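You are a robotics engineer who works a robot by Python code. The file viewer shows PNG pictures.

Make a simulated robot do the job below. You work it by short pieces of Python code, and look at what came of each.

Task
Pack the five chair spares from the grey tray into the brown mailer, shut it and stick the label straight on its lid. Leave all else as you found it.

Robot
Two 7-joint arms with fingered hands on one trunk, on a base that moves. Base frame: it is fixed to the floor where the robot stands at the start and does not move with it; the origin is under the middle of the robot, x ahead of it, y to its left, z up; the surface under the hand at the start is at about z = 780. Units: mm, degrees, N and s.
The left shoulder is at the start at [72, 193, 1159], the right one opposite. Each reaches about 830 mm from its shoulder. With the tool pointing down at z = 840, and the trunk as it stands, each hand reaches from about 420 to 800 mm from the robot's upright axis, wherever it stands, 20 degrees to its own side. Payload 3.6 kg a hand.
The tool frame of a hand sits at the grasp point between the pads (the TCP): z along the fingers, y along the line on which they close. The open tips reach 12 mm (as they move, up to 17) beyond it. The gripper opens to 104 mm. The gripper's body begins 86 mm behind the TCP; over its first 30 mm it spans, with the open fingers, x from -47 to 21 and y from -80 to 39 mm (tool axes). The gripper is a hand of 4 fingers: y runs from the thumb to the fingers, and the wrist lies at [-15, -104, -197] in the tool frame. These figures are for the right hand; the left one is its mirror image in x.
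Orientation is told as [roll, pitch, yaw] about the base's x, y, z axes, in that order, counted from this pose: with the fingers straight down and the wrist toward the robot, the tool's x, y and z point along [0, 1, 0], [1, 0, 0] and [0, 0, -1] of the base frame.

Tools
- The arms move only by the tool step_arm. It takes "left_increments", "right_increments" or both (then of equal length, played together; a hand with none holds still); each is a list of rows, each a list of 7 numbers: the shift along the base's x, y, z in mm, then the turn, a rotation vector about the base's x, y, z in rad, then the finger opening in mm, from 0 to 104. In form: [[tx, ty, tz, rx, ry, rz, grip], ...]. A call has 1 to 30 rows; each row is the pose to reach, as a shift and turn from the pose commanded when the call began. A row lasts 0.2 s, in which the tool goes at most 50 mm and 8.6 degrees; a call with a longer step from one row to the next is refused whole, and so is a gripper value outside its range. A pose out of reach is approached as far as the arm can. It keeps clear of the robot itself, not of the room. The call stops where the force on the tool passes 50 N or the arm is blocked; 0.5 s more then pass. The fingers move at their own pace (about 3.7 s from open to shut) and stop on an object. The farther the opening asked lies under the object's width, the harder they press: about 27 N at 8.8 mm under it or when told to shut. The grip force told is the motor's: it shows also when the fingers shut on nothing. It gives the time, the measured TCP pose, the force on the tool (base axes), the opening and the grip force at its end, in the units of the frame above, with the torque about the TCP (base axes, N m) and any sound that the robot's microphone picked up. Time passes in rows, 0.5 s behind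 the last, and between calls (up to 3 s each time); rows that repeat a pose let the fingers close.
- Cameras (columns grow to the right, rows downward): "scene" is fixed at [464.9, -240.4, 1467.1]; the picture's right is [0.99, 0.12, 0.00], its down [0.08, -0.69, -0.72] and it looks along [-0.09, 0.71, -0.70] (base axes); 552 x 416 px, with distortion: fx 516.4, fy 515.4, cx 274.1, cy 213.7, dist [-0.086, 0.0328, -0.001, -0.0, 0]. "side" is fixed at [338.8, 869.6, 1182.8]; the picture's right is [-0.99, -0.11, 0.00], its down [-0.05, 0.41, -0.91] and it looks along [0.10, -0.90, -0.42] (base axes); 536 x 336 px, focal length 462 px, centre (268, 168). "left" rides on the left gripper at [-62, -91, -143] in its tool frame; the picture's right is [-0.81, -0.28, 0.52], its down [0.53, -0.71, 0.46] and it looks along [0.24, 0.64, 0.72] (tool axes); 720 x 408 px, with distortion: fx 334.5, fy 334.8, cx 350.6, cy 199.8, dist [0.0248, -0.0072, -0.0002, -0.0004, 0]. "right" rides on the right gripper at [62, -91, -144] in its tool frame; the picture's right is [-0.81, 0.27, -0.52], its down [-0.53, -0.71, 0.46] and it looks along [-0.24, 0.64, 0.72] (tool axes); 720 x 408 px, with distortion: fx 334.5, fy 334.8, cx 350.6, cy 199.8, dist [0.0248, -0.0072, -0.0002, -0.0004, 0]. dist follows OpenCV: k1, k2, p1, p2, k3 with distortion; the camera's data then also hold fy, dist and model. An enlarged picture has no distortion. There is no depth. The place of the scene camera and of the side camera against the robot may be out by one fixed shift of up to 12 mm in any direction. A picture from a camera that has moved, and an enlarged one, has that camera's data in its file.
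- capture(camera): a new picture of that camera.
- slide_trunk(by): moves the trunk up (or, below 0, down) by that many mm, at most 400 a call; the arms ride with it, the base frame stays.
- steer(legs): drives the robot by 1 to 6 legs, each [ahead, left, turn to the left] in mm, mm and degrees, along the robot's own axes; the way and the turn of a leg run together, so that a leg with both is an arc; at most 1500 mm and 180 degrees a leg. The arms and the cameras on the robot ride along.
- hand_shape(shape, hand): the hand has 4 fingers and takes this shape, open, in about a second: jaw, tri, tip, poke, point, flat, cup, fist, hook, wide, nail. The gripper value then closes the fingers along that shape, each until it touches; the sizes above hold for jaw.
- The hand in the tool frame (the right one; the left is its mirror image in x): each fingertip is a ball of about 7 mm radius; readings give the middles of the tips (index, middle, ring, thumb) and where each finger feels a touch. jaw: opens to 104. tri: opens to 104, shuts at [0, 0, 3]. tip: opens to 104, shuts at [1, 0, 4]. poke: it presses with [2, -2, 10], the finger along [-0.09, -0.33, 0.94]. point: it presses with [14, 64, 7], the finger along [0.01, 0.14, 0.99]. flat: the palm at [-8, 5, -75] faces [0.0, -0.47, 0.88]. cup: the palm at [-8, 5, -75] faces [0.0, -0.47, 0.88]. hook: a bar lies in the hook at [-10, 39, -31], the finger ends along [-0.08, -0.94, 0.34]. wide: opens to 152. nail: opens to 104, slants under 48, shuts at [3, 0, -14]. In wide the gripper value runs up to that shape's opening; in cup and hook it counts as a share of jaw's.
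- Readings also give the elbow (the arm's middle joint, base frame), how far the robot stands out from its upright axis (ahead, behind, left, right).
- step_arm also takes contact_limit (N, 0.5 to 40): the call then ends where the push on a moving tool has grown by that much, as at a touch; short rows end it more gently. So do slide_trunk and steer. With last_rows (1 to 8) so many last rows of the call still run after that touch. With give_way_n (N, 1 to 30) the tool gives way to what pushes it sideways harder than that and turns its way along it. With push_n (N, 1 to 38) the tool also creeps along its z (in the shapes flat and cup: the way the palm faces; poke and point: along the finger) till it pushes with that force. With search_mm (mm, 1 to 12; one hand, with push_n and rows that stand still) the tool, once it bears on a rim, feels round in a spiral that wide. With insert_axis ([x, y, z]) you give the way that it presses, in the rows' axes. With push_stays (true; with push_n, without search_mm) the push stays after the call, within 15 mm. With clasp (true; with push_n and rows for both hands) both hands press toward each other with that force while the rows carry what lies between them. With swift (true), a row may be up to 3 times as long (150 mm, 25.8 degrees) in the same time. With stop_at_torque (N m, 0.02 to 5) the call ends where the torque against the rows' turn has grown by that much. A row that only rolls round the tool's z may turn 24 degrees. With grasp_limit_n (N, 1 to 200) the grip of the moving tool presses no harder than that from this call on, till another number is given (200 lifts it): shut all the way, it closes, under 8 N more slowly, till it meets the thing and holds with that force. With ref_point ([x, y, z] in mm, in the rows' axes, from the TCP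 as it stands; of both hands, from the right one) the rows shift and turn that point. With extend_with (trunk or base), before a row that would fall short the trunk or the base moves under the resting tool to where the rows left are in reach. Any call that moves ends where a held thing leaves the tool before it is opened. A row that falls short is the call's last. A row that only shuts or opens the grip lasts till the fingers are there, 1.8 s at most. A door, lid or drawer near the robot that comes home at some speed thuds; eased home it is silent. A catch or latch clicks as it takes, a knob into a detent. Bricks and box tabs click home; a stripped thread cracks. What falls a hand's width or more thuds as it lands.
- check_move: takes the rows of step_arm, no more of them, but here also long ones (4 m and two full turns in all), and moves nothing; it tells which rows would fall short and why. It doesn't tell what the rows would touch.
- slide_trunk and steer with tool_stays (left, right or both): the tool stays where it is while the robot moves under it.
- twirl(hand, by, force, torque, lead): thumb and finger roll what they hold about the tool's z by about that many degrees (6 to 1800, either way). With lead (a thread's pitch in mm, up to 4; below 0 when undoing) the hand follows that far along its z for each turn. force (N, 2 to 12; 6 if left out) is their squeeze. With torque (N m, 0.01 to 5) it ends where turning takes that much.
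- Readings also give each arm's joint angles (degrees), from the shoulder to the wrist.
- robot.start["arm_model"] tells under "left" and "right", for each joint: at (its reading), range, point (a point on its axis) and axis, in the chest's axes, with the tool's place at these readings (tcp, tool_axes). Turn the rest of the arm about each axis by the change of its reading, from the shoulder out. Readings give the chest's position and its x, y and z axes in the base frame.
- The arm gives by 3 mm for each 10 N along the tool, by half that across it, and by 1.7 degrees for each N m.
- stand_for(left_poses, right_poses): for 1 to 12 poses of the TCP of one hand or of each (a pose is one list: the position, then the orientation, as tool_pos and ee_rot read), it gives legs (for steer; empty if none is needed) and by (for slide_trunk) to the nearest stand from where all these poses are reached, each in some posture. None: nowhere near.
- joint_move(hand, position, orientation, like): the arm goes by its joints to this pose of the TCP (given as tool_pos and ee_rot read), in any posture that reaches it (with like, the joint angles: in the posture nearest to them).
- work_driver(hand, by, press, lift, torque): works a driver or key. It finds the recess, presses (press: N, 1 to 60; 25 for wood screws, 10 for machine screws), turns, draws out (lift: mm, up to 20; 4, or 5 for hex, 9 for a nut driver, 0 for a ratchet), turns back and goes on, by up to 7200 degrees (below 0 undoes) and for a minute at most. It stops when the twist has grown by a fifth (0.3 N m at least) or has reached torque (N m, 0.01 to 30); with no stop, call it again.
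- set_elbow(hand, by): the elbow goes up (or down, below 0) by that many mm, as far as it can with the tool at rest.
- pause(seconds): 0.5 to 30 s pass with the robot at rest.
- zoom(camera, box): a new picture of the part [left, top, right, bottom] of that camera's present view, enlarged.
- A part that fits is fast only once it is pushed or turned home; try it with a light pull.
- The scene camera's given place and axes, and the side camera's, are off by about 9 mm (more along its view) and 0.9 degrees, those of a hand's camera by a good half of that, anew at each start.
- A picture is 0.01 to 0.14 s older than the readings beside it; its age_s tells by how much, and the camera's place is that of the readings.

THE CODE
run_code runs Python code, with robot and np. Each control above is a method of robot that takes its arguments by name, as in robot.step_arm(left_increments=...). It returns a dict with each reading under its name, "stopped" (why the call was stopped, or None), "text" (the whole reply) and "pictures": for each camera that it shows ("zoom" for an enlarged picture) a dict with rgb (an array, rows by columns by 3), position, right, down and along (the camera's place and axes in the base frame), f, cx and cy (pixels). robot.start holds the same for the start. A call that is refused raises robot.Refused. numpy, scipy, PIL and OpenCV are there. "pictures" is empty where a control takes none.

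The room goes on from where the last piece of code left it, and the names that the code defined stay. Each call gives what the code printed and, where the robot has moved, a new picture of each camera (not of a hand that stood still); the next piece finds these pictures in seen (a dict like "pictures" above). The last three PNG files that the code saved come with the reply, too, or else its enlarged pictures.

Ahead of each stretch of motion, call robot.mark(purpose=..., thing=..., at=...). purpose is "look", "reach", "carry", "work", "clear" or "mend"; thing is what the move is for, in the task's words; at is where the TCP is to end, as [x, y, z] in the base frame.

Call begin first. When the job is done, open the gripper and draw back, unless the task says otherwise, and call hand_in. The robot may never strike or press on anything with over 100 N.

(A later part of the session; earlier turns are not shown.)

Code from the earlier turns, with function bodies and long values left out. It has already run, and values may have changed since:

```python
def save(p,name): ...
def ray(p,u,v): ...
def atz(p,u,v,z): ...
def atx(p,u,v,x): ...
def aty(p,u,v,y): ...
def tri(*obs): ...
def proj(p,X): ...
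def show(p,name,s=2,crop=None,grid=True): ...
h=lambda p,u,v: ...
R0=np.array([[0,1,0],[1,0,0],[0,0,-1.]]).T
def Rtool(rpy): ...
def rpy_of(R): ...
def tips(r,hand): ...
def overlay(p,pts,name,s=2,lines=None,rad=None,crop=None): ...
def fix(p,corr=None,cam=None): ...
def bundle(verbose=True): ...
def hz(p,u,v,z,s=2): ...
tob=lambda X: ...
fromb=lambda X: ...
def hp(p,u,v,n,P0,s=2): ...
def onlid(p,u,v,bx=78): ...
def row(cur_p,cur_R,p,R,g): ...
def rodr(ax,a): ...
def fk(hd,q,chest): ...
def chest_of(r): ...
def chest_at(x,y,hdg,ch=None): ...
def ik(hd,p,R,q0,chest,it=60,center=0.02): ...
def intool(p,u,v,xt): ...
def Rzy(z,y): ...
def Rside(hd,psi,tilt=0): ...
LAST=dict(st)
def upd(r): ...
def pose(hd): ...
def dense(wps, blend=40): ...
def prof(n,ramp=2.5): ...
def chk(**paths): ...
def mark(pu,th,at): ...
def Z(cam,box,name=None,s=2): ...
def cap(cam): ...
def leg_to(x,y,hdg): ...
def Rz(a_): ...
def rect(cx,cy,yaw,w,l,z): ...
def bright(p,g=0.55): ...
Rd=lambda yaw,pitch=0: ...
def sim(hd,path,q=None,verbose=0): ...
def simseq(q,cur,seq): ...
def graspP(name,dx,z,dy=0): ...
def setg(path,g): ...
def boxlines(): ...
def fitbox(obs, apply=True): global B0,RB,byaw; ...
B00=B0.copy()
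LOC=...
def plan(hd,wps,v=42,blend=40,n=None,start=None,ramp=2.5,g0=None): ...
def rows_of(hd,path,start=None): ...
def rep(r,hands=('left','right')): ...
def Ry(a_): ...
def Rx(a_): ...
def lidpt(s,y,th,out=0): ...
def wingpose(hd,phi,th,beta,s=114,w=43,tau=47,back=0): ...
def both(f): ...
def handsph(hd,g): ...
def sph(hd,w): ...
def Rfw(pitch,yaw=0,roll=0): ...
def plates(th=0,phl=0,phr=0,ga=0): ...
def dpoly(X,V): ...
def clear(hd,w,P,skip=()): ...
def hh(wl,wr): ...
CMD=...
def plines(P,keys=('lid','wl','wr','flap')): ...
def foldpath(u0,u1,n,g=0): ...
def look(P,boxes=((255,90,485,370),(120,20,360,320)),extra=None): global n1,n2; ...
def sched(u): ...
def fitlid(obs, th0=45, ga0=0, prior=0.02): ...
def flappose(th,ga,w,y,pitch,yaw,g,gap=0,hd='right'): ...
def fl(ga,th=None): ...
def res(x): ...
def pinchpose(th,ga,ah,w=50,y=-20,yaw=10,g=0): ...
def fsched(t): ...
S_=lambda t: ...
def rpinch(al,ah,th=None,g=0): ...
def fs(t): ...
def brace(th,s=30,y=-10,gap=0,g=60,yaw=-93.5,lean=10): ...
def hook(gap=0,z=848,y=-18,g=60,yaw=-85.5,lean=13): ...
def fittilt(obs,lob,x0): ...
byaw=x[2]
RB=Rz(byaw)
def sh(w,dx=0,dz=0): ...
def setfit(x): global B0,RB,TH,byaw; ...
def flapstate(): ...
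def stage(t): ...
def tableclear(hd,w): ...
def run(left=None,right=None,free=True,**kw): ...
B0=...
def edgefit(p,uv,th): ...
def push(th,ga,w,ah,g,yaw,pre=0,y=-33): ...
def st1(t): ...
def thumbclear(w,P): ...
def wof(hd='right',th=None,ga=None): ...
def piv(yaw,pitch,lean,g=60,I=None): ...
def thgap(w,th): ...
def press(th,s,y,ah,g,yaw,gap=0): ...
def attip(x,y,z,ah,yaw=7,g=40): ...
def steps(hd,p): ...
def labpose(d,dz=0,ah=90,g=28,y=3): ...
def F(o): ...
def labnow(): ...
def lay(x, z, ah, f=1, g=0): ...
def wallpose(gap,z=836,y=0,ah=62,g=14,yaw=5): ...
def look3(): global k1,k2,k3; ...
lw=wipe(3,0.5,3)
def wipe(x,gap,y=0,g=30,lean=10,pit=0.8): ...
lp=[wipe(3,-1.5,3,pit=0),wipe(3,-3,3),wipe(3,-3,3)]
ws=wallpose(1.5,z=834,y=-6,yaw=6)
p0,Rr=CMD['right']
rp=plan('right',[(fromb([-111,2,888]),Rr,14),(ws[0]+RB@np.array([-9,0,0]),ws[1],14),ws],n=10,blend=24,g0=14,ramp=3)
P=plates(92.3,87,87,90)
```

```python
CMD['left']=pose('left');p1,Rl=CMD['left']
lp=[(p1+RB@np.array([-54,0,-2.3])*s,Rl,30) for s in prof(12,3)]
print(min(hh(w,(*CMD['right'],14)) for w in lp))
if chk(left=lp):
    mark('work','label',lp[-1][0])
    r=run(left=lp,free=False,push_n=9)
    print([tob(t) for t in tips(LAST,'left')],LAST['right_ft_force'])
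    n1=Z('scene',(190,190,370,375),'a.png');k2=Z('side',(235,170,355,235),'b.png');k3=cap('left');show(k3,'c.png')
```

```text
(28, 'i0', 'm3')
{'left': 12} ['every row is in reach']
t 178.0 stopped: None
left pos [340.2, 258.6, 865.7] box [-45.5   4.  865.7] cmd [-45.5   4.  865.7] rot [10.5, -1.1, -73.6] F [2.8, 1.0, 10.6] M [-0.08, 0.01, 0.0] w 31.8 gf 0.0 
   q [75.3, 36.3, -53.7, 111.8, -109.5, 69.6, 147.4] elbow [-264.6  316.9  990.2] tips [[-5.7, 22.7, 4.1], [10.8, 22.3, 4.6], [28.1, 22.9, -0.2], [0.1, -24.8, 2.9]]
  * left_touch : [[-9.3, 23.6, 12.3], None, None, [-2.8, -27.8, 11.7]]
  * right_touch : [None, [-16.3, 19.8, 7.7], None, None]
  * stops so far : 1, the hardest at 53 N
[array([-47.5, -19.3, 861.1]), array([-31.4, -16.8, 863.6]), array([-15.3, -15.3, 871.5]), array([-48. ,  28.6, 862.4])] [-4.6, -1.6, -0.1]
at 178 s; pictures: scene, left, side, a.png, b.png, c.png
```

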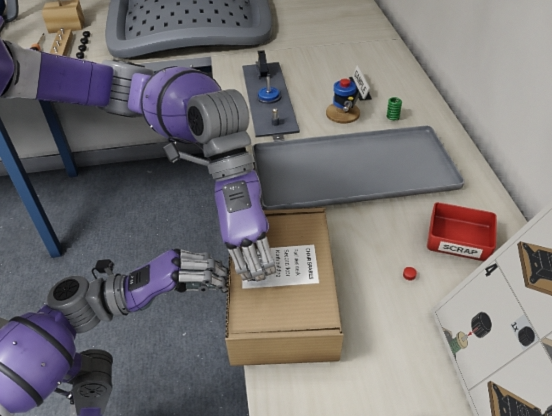

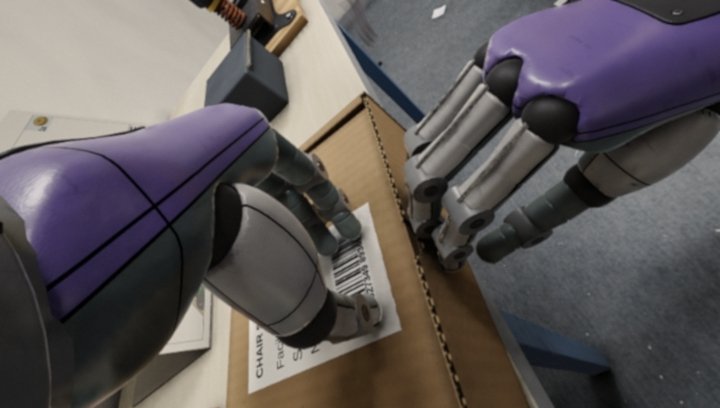

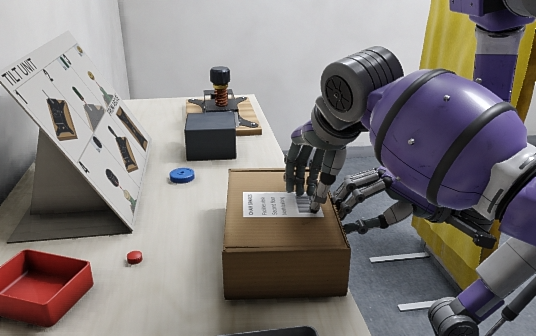

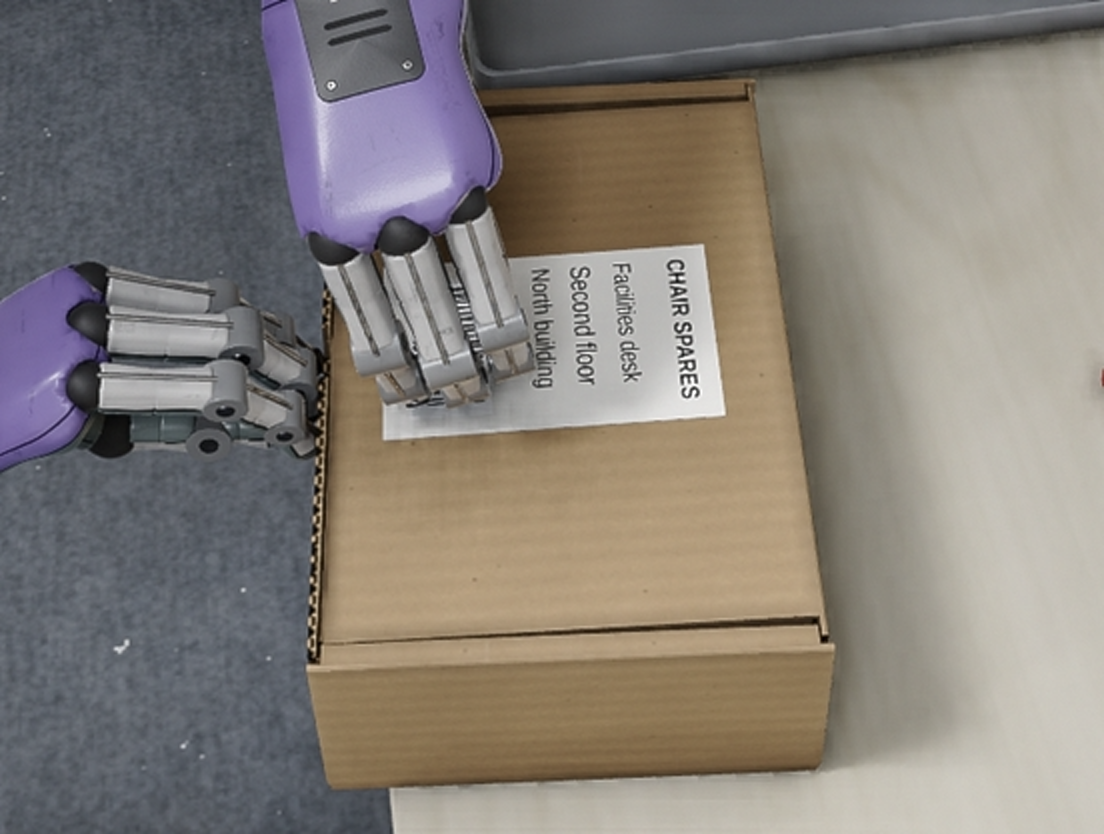

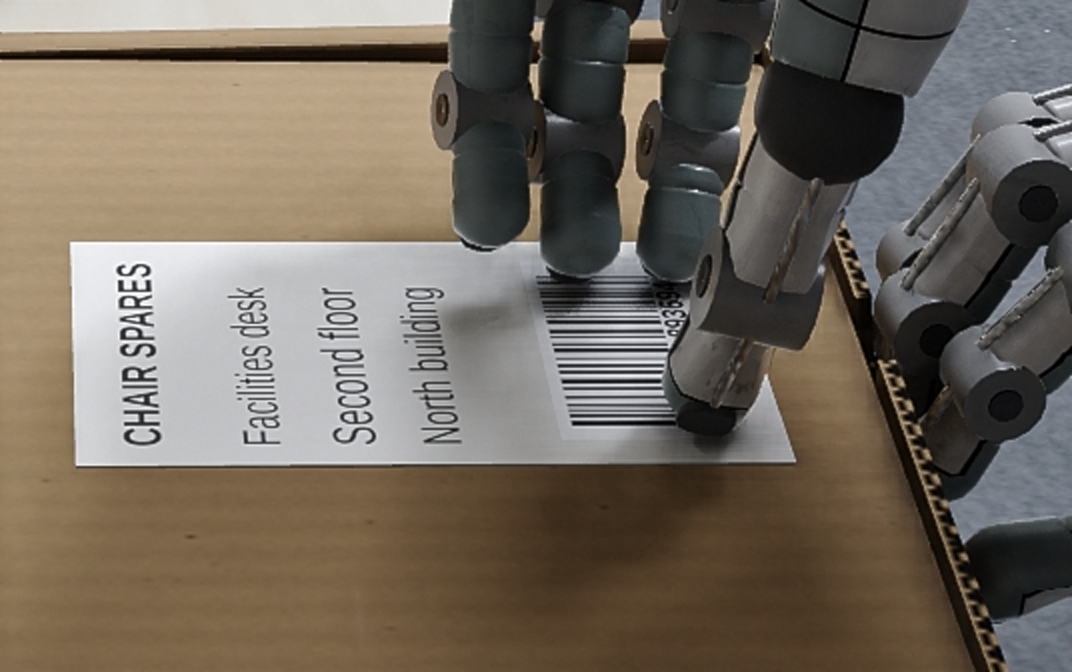

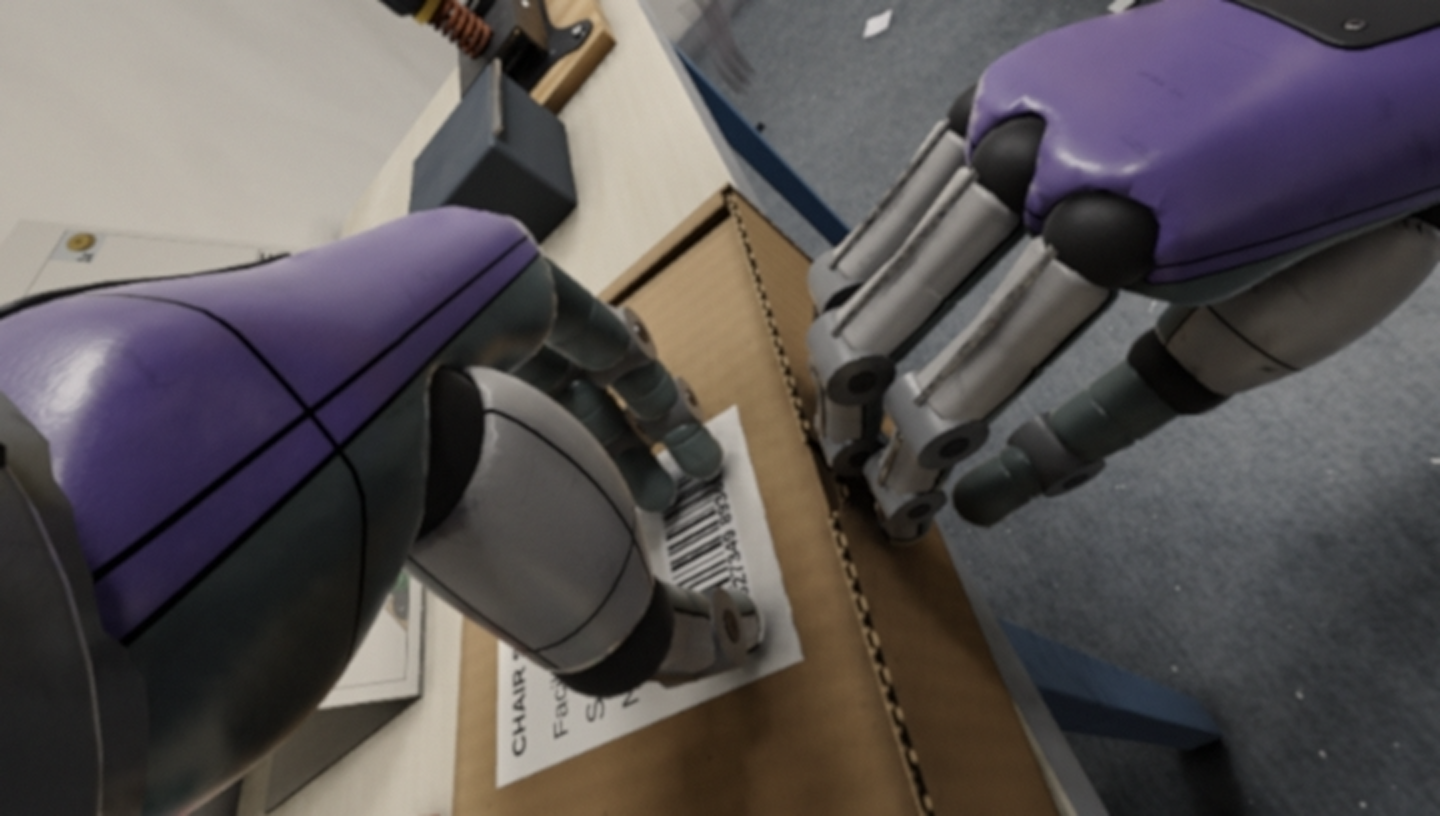

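```python
CMD['left']=pose('left');p1,Rl=CMD['left']
lp=[(p1+RB@np.array([99,-1,4.1])*s,Rl,30) for s in prof(15,3)]
if chk(left=lp):
    mark('work','label',lp[-1][0])
    r=run(left=lp,free=False,push_n=9)
    print([tob(t) for t in tips(LAST,'left')],LAST['right_ft_force'])
    n1=Z('scene',(190,190,370,375),'a.png');n2=Z('side',(200,150,400,310),'b.png');k3=cap('left');show(k3,'c.png')
```

```text
{'left': 15} ['every row is in reach']
t 181.4 stopped: None
left pos [434.1, 269.6, 869.6] box [ 48.9  -0.4 869.6] cmd [ 48.9  -0.4 869.6] rot [9.9, -0.9, -73.9] F [-2.6, -0.8, 8.2] M [-0.1, 0.09, -0.04] w 29.9 gf 0.1 
   q [83.9, 25.1, -53.3, 85.7, -104.1, 71.0, 132.8] elbow [-215.   268.5 1005.9] tips [[-5.9, 22.4, 4.0], [10.8, 22.3, 4.6], [28.1, 22.9, -0.2], [0.0, -23.5, 2.5]]
  * left_touch : [[-10.6, 24.1, 12.2], None, None, [-3.6, -25.5, 12.0]]
  * stops so far : 1, the hardest at 53 N
[array([ 46.5, -23.3, 865. ]), array([ 62.9, -21.2, 867.3]), array([ 79.1, -19.8, 875. ]), array([ 46.6,  22.9, 866.8])] [-0.1, 0.1, 0.0]
at 181 s; pictures: scene, left, side, a.png, b.png, c.png
```

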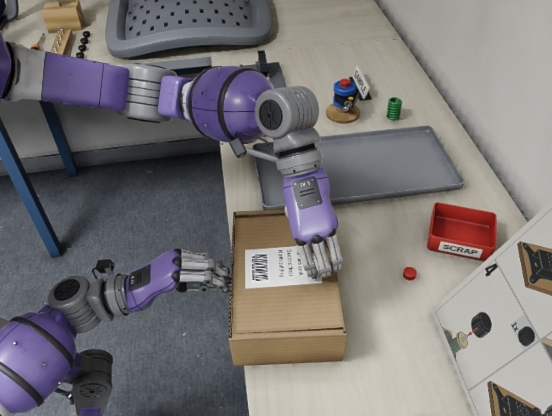

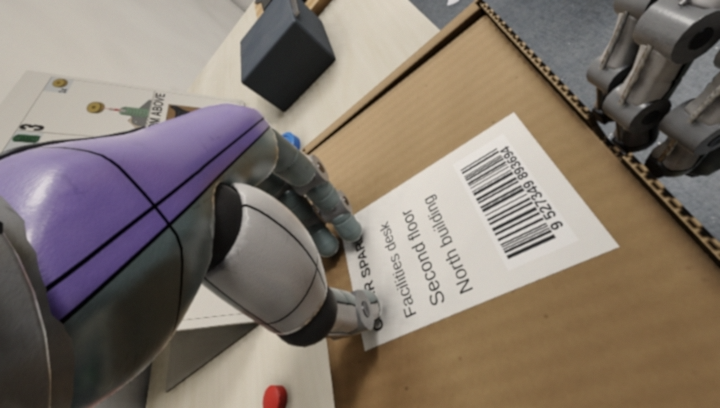

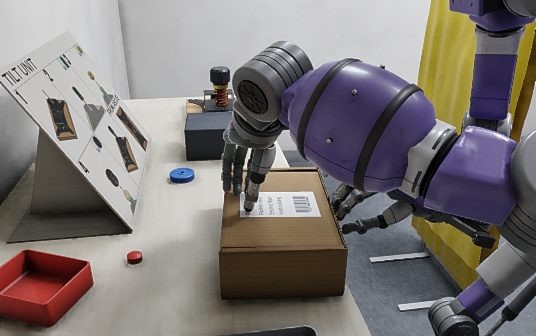

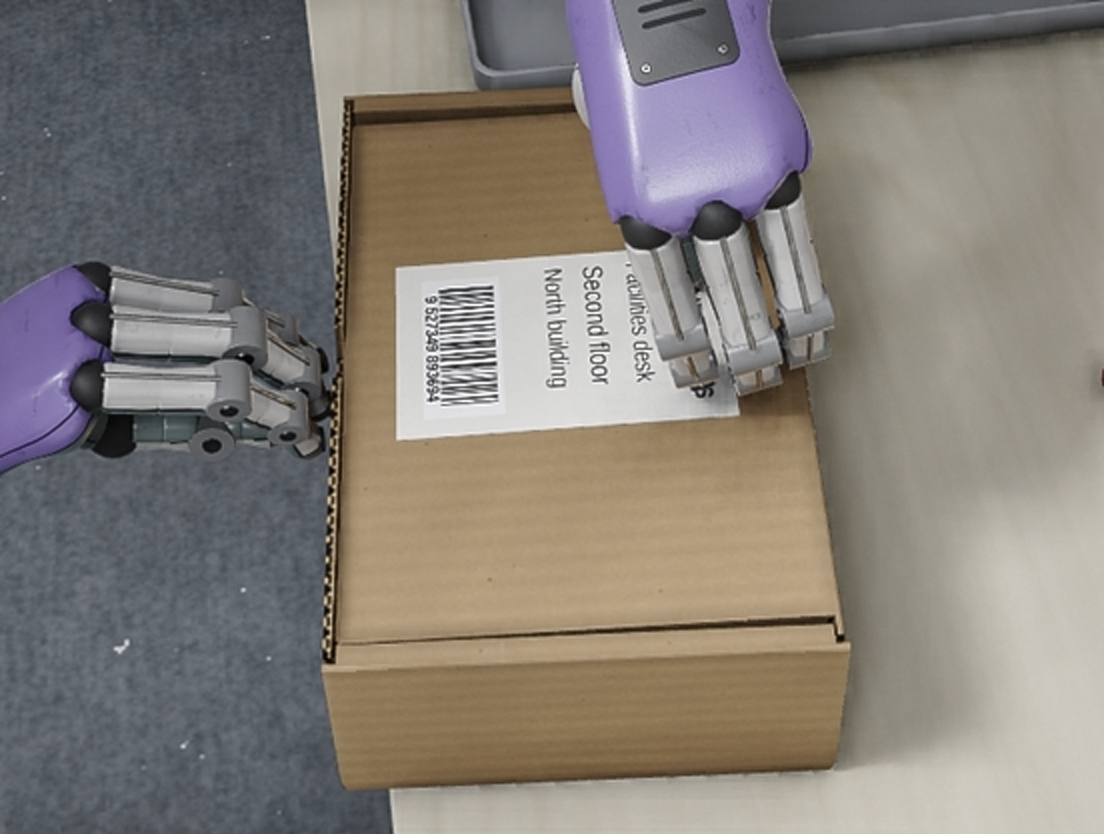

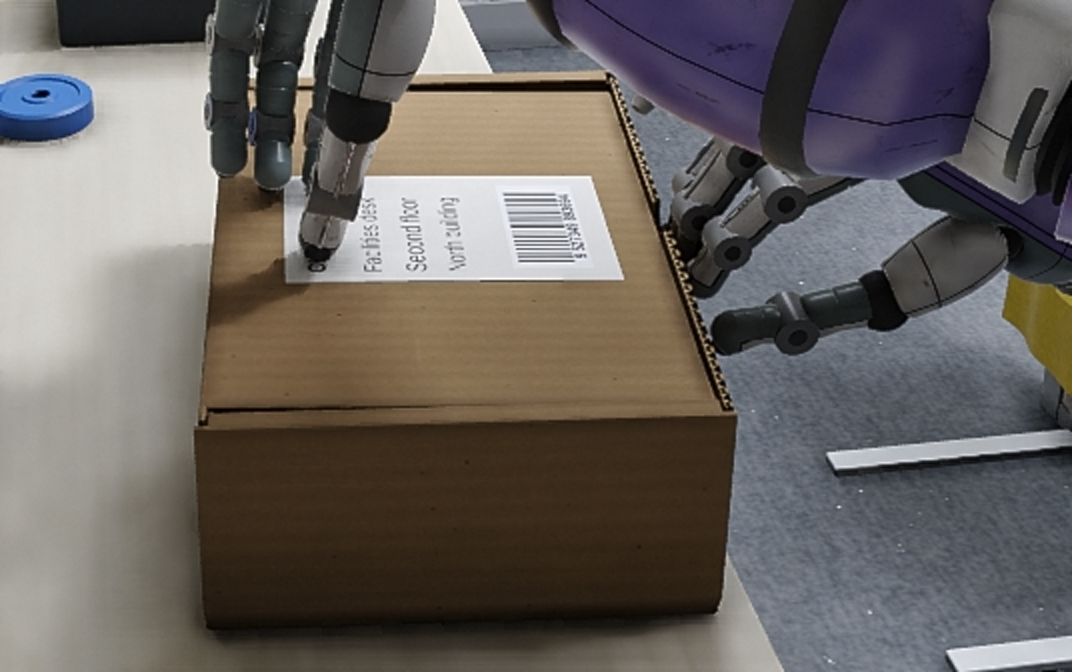

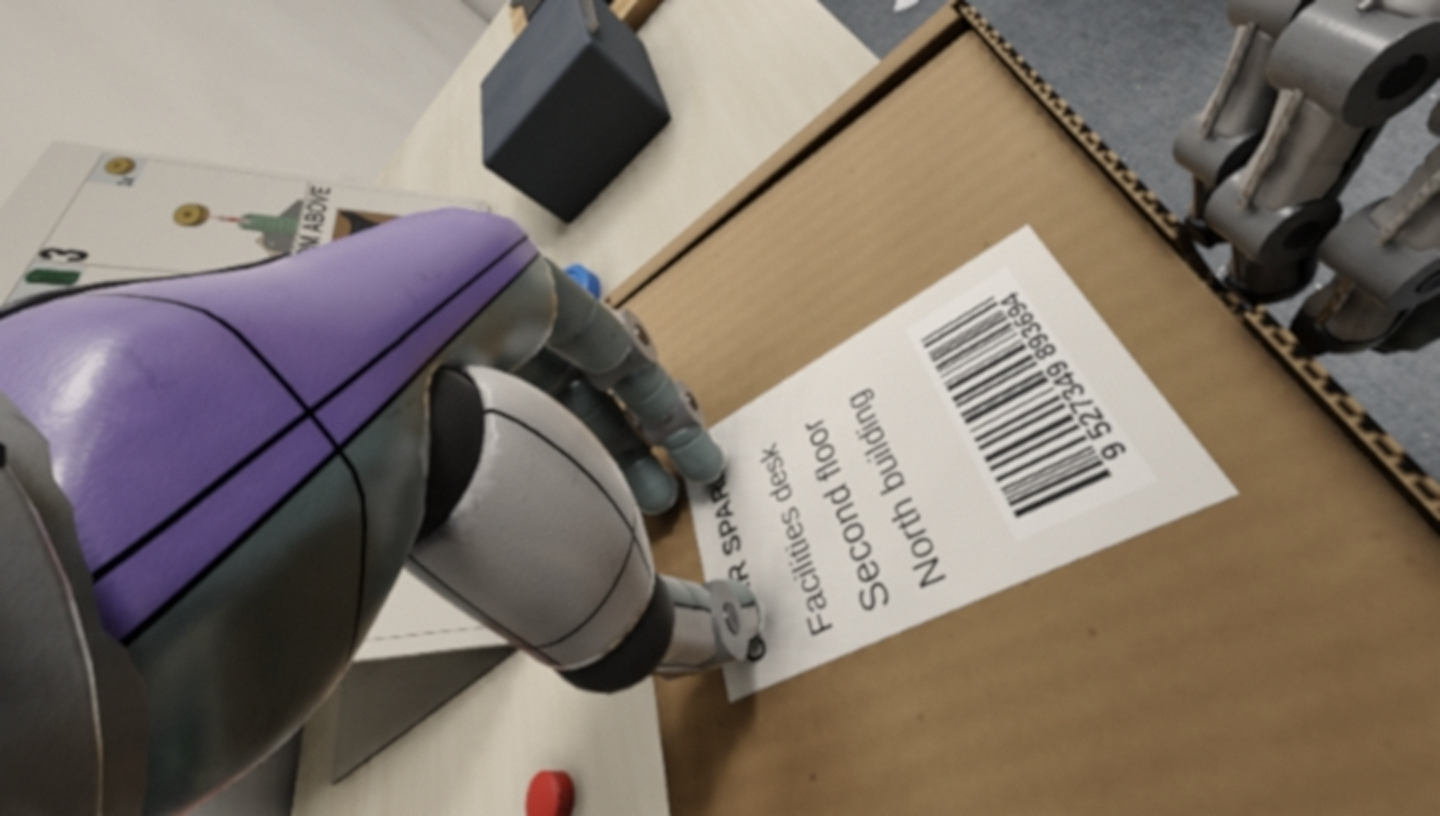

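```python
obs=[(LOC['FRt'],h(n1,323,664)),(LOC['FRb'],h(n1,343,789)),(LOC['BRb'],h(n1,837,768)),(LOC['BRt'],h(n1,851,643)),(LOC['FLt'],h(n1,344,97)),
     (LOC['FLt'],h(n2,737,412)),(LOC['BLt'],h(n2,194,428))]
fitbox(obs);print('to go',(B00-B0)@RB)
print('tray edge',[((hz(n1,u,v,z)-B00)@Rz(15.45)).round() for u,v,z in[(495,68,797),(1100,25,797),(495,90,782),(1100,33,782)]])
w0=wallpose(1.5,z=834,y=-6,yaw=6);print(tob(w0[0]),tob(CMD['right'][0]),tob(pose('right')[0]))
dy=3.5;tgt=B00+Rz(15.45)@np.array([-1,-1,0])
wend=(tgt+Rz(dy)@(w0[0]-B0),Rz(dy)@CMD['right'][1],14)
rp=[(*CMD['right'],14)]+plan('right',[wend],n=12,ramp=3.5)
CMD['left']=pose('left');p1,Rl=CMD['left']
lend=(fromb([-30,170,1000]),RB@Ry(-10)@Rz(-65)@R0,80)
lp=plan('left',[(p1+np.array([0,0,55]),Rl,34),lend],n=13,blend=35,ramp=3.5)
print(steps('left',lp),steps('right',rp),min(hh(a,b) for a,b in zip(lp,rp)),min(tableclear('right',w) for w in rp))
print([tob(w[0]).round() for w in lp]);print([tob(w[0]).round() for w in rp])
sim('left',lp,None,4);print(chk(left=lp,right=rp))
```

```text
box [389.6 262.2   9.3] res [ 0.7  0.4  1.   0.1 -1.6  0.2  0.1  0.9  0.1 -0.5 -0.4  0.9  0.8  1. ]
to go [70.8  2.7  0. ]
tray edge [array([-73., 204., 797.]), array([185., 187., 797.]), array([-73., 206., 782.]), array([191., 197., 782.])]
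[-99.8   4.5 824.6] [-103.4    5.4  824.4] [-101.6    5.6  823.6]
(np.float64(26.7), np.float64(2.4)) (np.float64(8.6), np.float64(0.4)) (112, 'i0', 'm6') (19.8, 't3')
[array([ 45.,   0., 873.]), array([ 45.,   0., 885.]), array([ 45.,   0., 904.]), array([ 41.,   9., 924.]), array([ 33.,  28., 937.]), array([ 23.,  50., 947.]), array([ 13.,  73., 957.]), array([  3.,  96., 967.]), array([ -7., 118., 977.]), array([-17., 141., 987.]), array([-24., 157., 994.]), array([-29., 167., 999.]), array([ -30.,  170., 1000.])]
[array([-103.,    5.,  824.]), array([-102.,    5.,  824.]), array([-99.,   5., 824.]), array([-92.,   5., 824.]), array([-84.,   4., 824.]), array([-75.,   3., 824.]), array([-67.,   3., 824.]), array([-58.,   2., 825.]), array([-50.,   1., 825.]), array([-41.,   1., 825.]), array([-35.,   0., 825.]), array([-31.,   0., 825.]), array([-30.,   0., 825.])]
    [ 45.   0. 873.] [  85.   25.  -53.   86. -104.   71.  133.] 0 elbow [-217.  269. 1008.] wrist [  13.  105. 1069.]
    [ 33.  28. 937.] [  89.   31.  -51.   94. -100.   76.  141.] 0 elbow [-220.  300. 1035.] wrist [  -4.  133. 1131.]
    [ -7. 118. 977.] [ 86.  49. -44. 107. -93.  75. 148.] 0 elbow [-282.  373. 1056.] wrist [ -62.  222. 1168.]
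    [ -30.  170. 1000.] [ 85.  60. -41. 111. -87.  73. 149.] 0 elbow [-325.  407. 1080.] wrist [ -94.  271. 1189.]
{'left': 13, 'right': 13} ['every row is in reach']
True
at 181 s; pictures: scene, side
```

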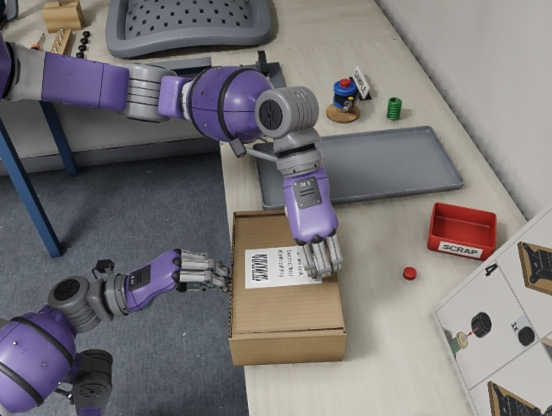

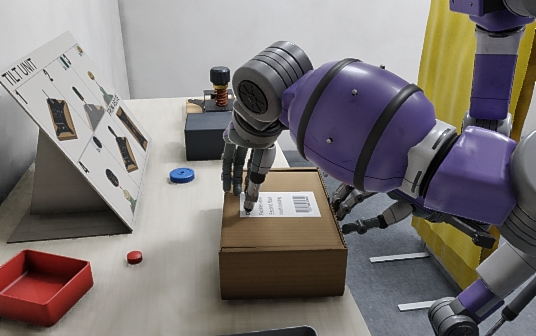

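```python
mark('mend','mailer',wend[0])
r=run(left=lp,right=rp,free=False)
n1=Z('scene',(240,190,420,375),'a.png');n2=Z('side',(140,150,340,310),'b.png')
```

```text
t 185.1 stopped: None
left pos [331.7, 428.1, 997.8] box [-30.3 173.  997.8] cmd [ -30.  170. 1000.] rot [9.2, -3.8, -55.9] F [-0.6, -0.5, -0.1] M [0.02, 0.0, -0.02] w 80.7 gf 0.0 
   q [80.4, 56.9, -34.2, 111.3, -89.8, 77.0, 149.3] elbow [-320.2  399.2 1062.2] tips [[-6.0, 46.8, 3.6], [10.9, 46.9, 4.1], [28.9, 46.9, 0.5], [-0.7, -47.9, 3.1]]
right pos [364.0, 258.1, 823.5] box [-25.9   0.1 823.5] cmd [-30.    0.1 824.6] rot [6.3, -61.8, 12.7] F [-1.2, -1.4, -0.7] M [0.01, -0.01, 0.01] w 14.3 gf 0.0 
   q [26.3, 11.2, -49.6, 101.3, -95.9, -48.0, 99.8] elbow [-408.9 -287.8  845.4] tips [[6.1, 14.0, 3.6], [-10.3, 14.2, 4.0], [-26.6, 13.7, -0.3], [-0.9, -15.3, 3.0]]
  * right_touch : [None, [-15.4, 20.1, 8.4], None, None]
  * stops so far : 1, the hardest at 53 N
at 185 s; pictures: scene, right, left, side, a.png, b.png
```

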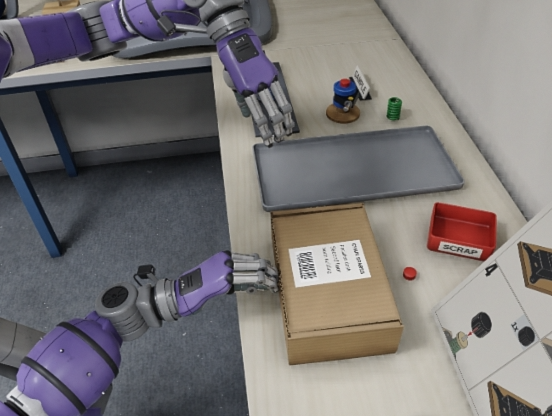

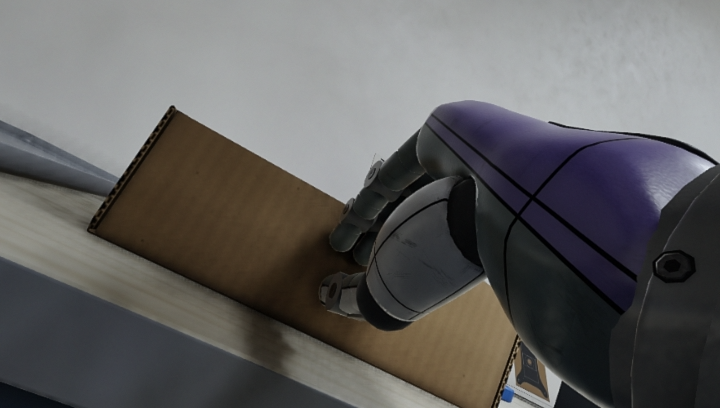

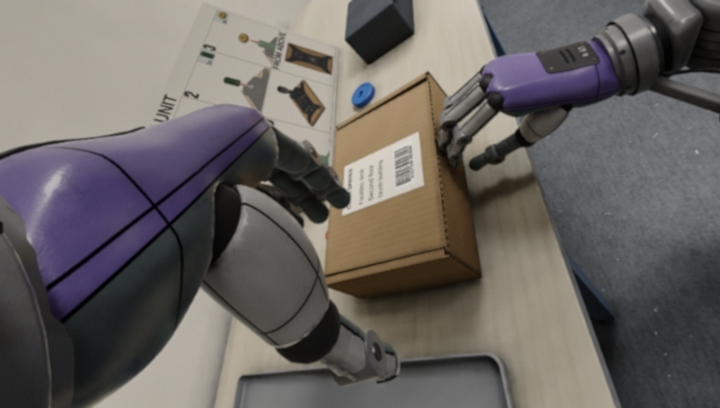

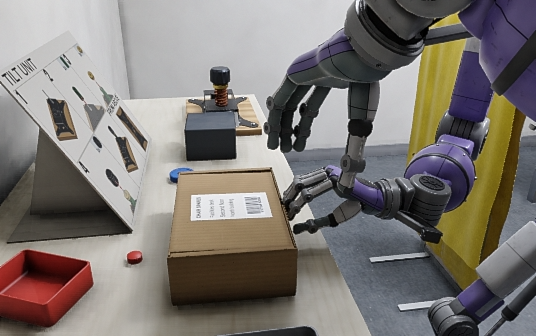

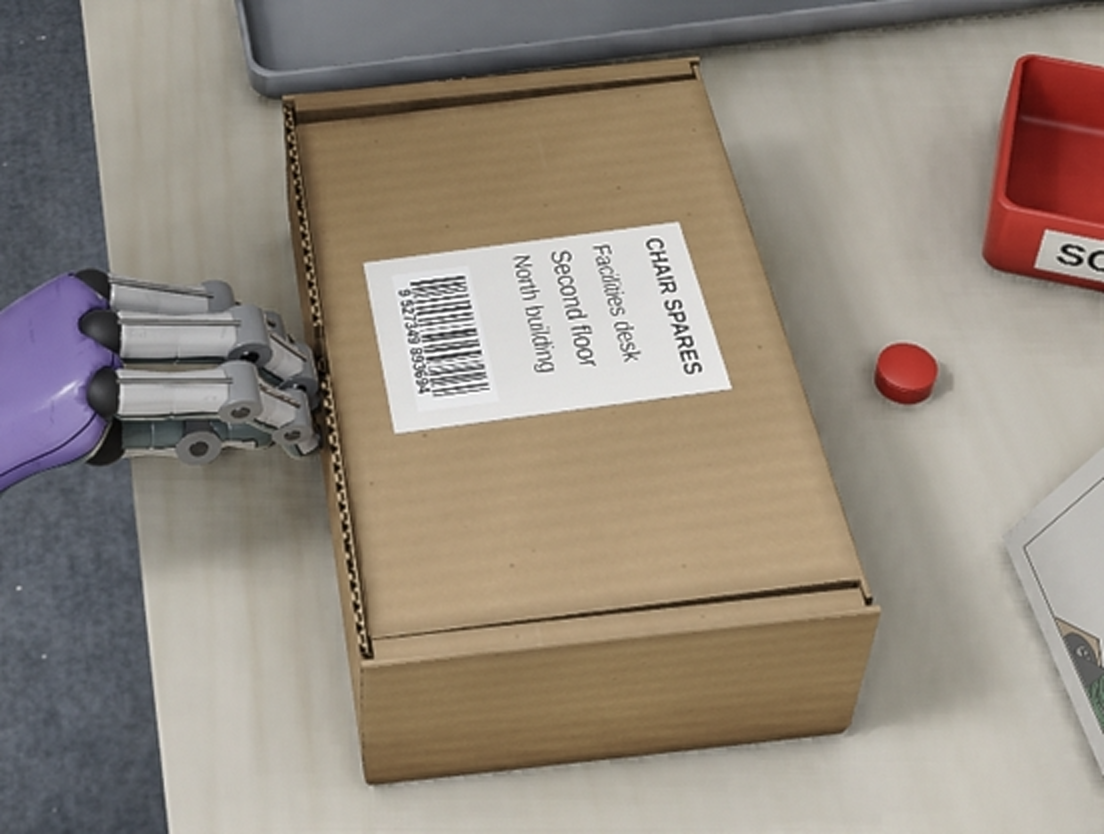

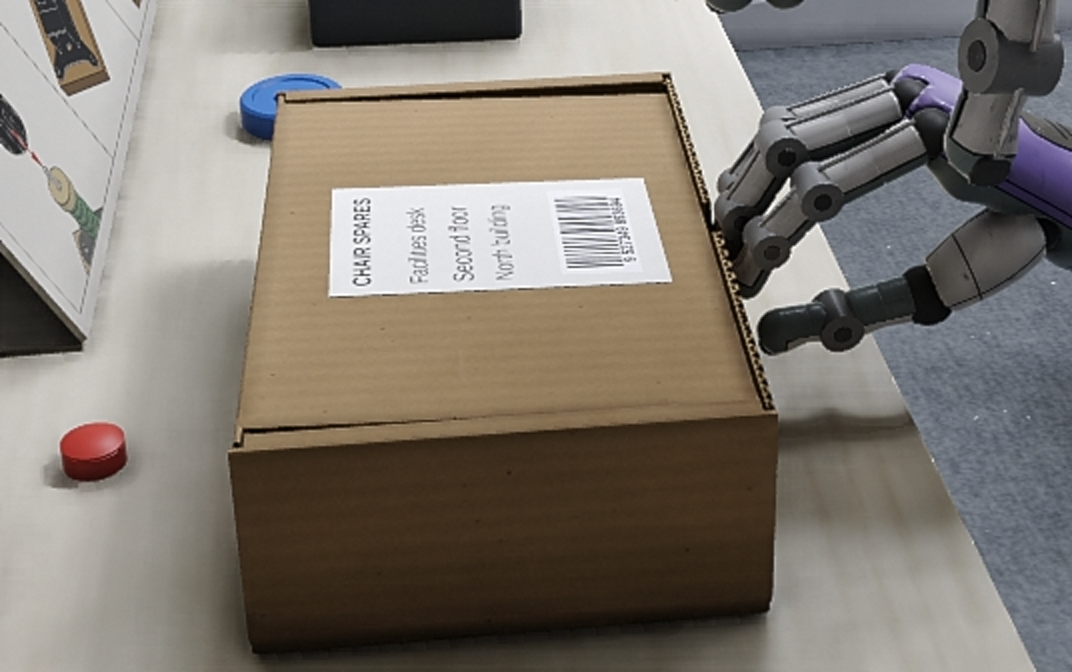

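```python
obs=[(LOC['FRt'],h(n1,360,660)),(LOC['FRb'],h(n1,367,785)),(LOC['BRb'],h(n1,847,732)),(LOC['BRt'],h(n1,880,606)),(LOC['FLt'],h(n1,282,96)),(LOC['BLt'],h(n1,699,57)),
     (LOC['FLt'],h(n2,778,412)),(LOC['BLt'],h(n2,229,452))]
fitbox(obs);print('from start',(B0-B00)@RB,byaw-15.45)
CMD['right']=pose('right');p0,Rr=CMD['right']
rend=(fromb([-200,-90,925]),RB@Ry(-50)@R0,80)
rp=plan('right',[(p0+RB@np.array([-45,-5,18]),Rr,22),rend],n=11,blend=30,ramp=3)
P=plates(92.3,87,87,90)
print(steps('right',rp),[clear('right',w,P,skip=('table',))[0][0] for w in rp],min(tableclear('right',w) for w in rp))
if chk(right=rp):
    mark('clear','mailer',rend[0])
    r=run(right=rp)
    n1=Z('scene',(250,190,430,375),'a.png');n2=Z('side',(150,150,320,310),'b.png')
    s0=robot.start['pictures']['scene']['rgb'];s1=robot.capture(camera='scene')['pictures']['scene']['rgb']
    d0=robot.start['pictures']['side']['rgb'];d1=robot.capture(camera='side')['pictures']['side']['rgb']
    from PIL import Image
    W_=Image.new('RGB',(1104,752));W_.paste(Image.fromarray(np.array(s0,np.uint8)),(0,0));W_.paste(Image.fromarray(np.array(s1,np.uint8)),(552,0));W_.paste(Image.fromarray(np.array(d0,np.uint8)),(0,416));W_.paste(Image.fromarray(np.array(d1,np.uint8)),(552,416));W_.resize((1656,1128)).save('c.png')
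```

```text
box [459.7 276.1  13.4] res [ 1.1  0.1 -0.1 -0.2 -0.9  0.4  0.2  1.   0.7 -0.3 -1.5 -0.5 -0.8  0.5
  0.2  0.2]
from start [ 0.6 -0.5  0. ] -2.0910324620230636
(np.float64(23.0), np.float64(2.2)) [2.4, 12.6, 29.0, 44.0, 56.5, 70.5, 86.0, 102.2, 115.9, 124.2, 126.9] (20.1, 't3')
{'right': 11} ['right hand would fall short: row 10, 11 (row 10: joint 4 at its end (1 is at the shoulder); short by 5.0 mm and 0.0 degrees; the last pose is in reach with the trunk moved by 50.0 mm; with extend_with the robot looks for a place from which the rows are in reach)']
at 185 s; pictures: scene, side
```

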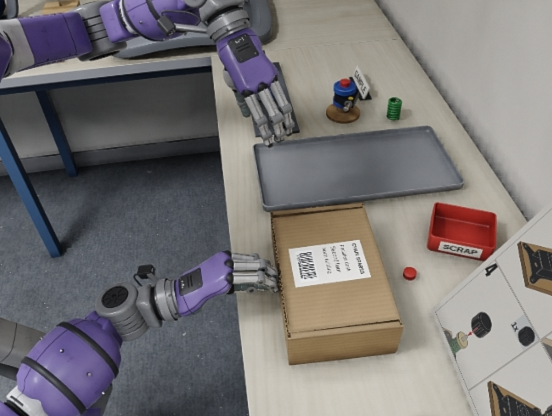

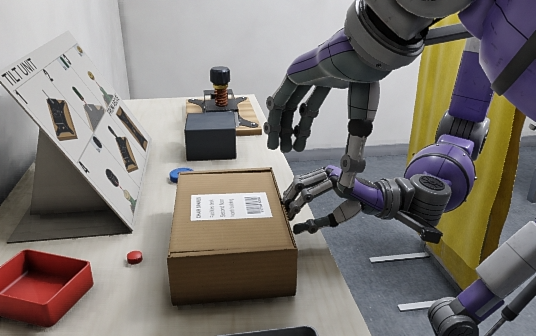

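```python
rend=(fromb([-195,-90,905]),RB@Ry(-62)@R0,80)
rp=plan('right',[(p0+RB@np.array([-45,-5,18]),Rr,22),rend],n=11,blend=30,ramp=3)
print(steps('right',rp),[clear('right',w,P,skip=('table',))[0][0] for w in rp],min(tableclear('right',w) for w in rp))
if chk(right=rp):
    mark('clear','mailer',rend[0])
    r=run(right=rp)
    n1=Z('scene',(250,190,430,375),'a.png');n2=Z('side',(150,150,320,310),'b.png')
    s0=robot.start['pictures']['scene']['rgb'];s1=robot.capture(camera='scene')['pictures']['scene']['rgb']
    d0=robot.start['pictures']['side']['rgb'];d1=robot.capture(camera='side')['pictures']['side']['rgb']
    from PIL import Image
    W_=Image.new('RGB',(1104,752));W_.paste(Image.fromarray(np.array(s0,np.uint8)),(0,0));W_.paste(Image.fromarray(np.array(s1,np.uint8)),(552,0));W_.paste(Image.fromarray(np.array(d0,np.uint8)),(0,416));W_.paste(Image.fromarray(np.array(d1,np.uint8)),(552,416));W_.resize((1656,1128)).save('c.png')
```

```text
(np.float64(21.3), np.float64(1.0)) [2.1, 11.6, 27.0, 41.8, 53.4, 65.9, 79.9, 95.0, 108.0, 115.9, 118.5] (20.0, 't3')
{'right': 11} ['every row is in reach']
t 188.5 stopped: None
right pos [287.0, 143.9, 905.4] box [-198.6  -88.7  905.4] cmd [-196.3  -89.5  905.1] rot [-0.4, -62.0, 13.7] F [0.5, 0.2, 0.0] M [0.02, 0.01, 0.02] w 80.9 gf 0.0 
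   q [7.0, 25.8, -47.1, 133.9, -93.4, -53.1, 83.4] elbow [-592.  -336.   881.1] tips [[6.2, 45.6, 4.2], [-11.2, 47.2, 3.9], [-27.8, 47.8, 1.5], [0.1, -48.6, 3.1]]
  * stops so far : 1, the hardest at 53 N
at 189 s; pictures: scene, right, side, a.png, b.png, c.png
```

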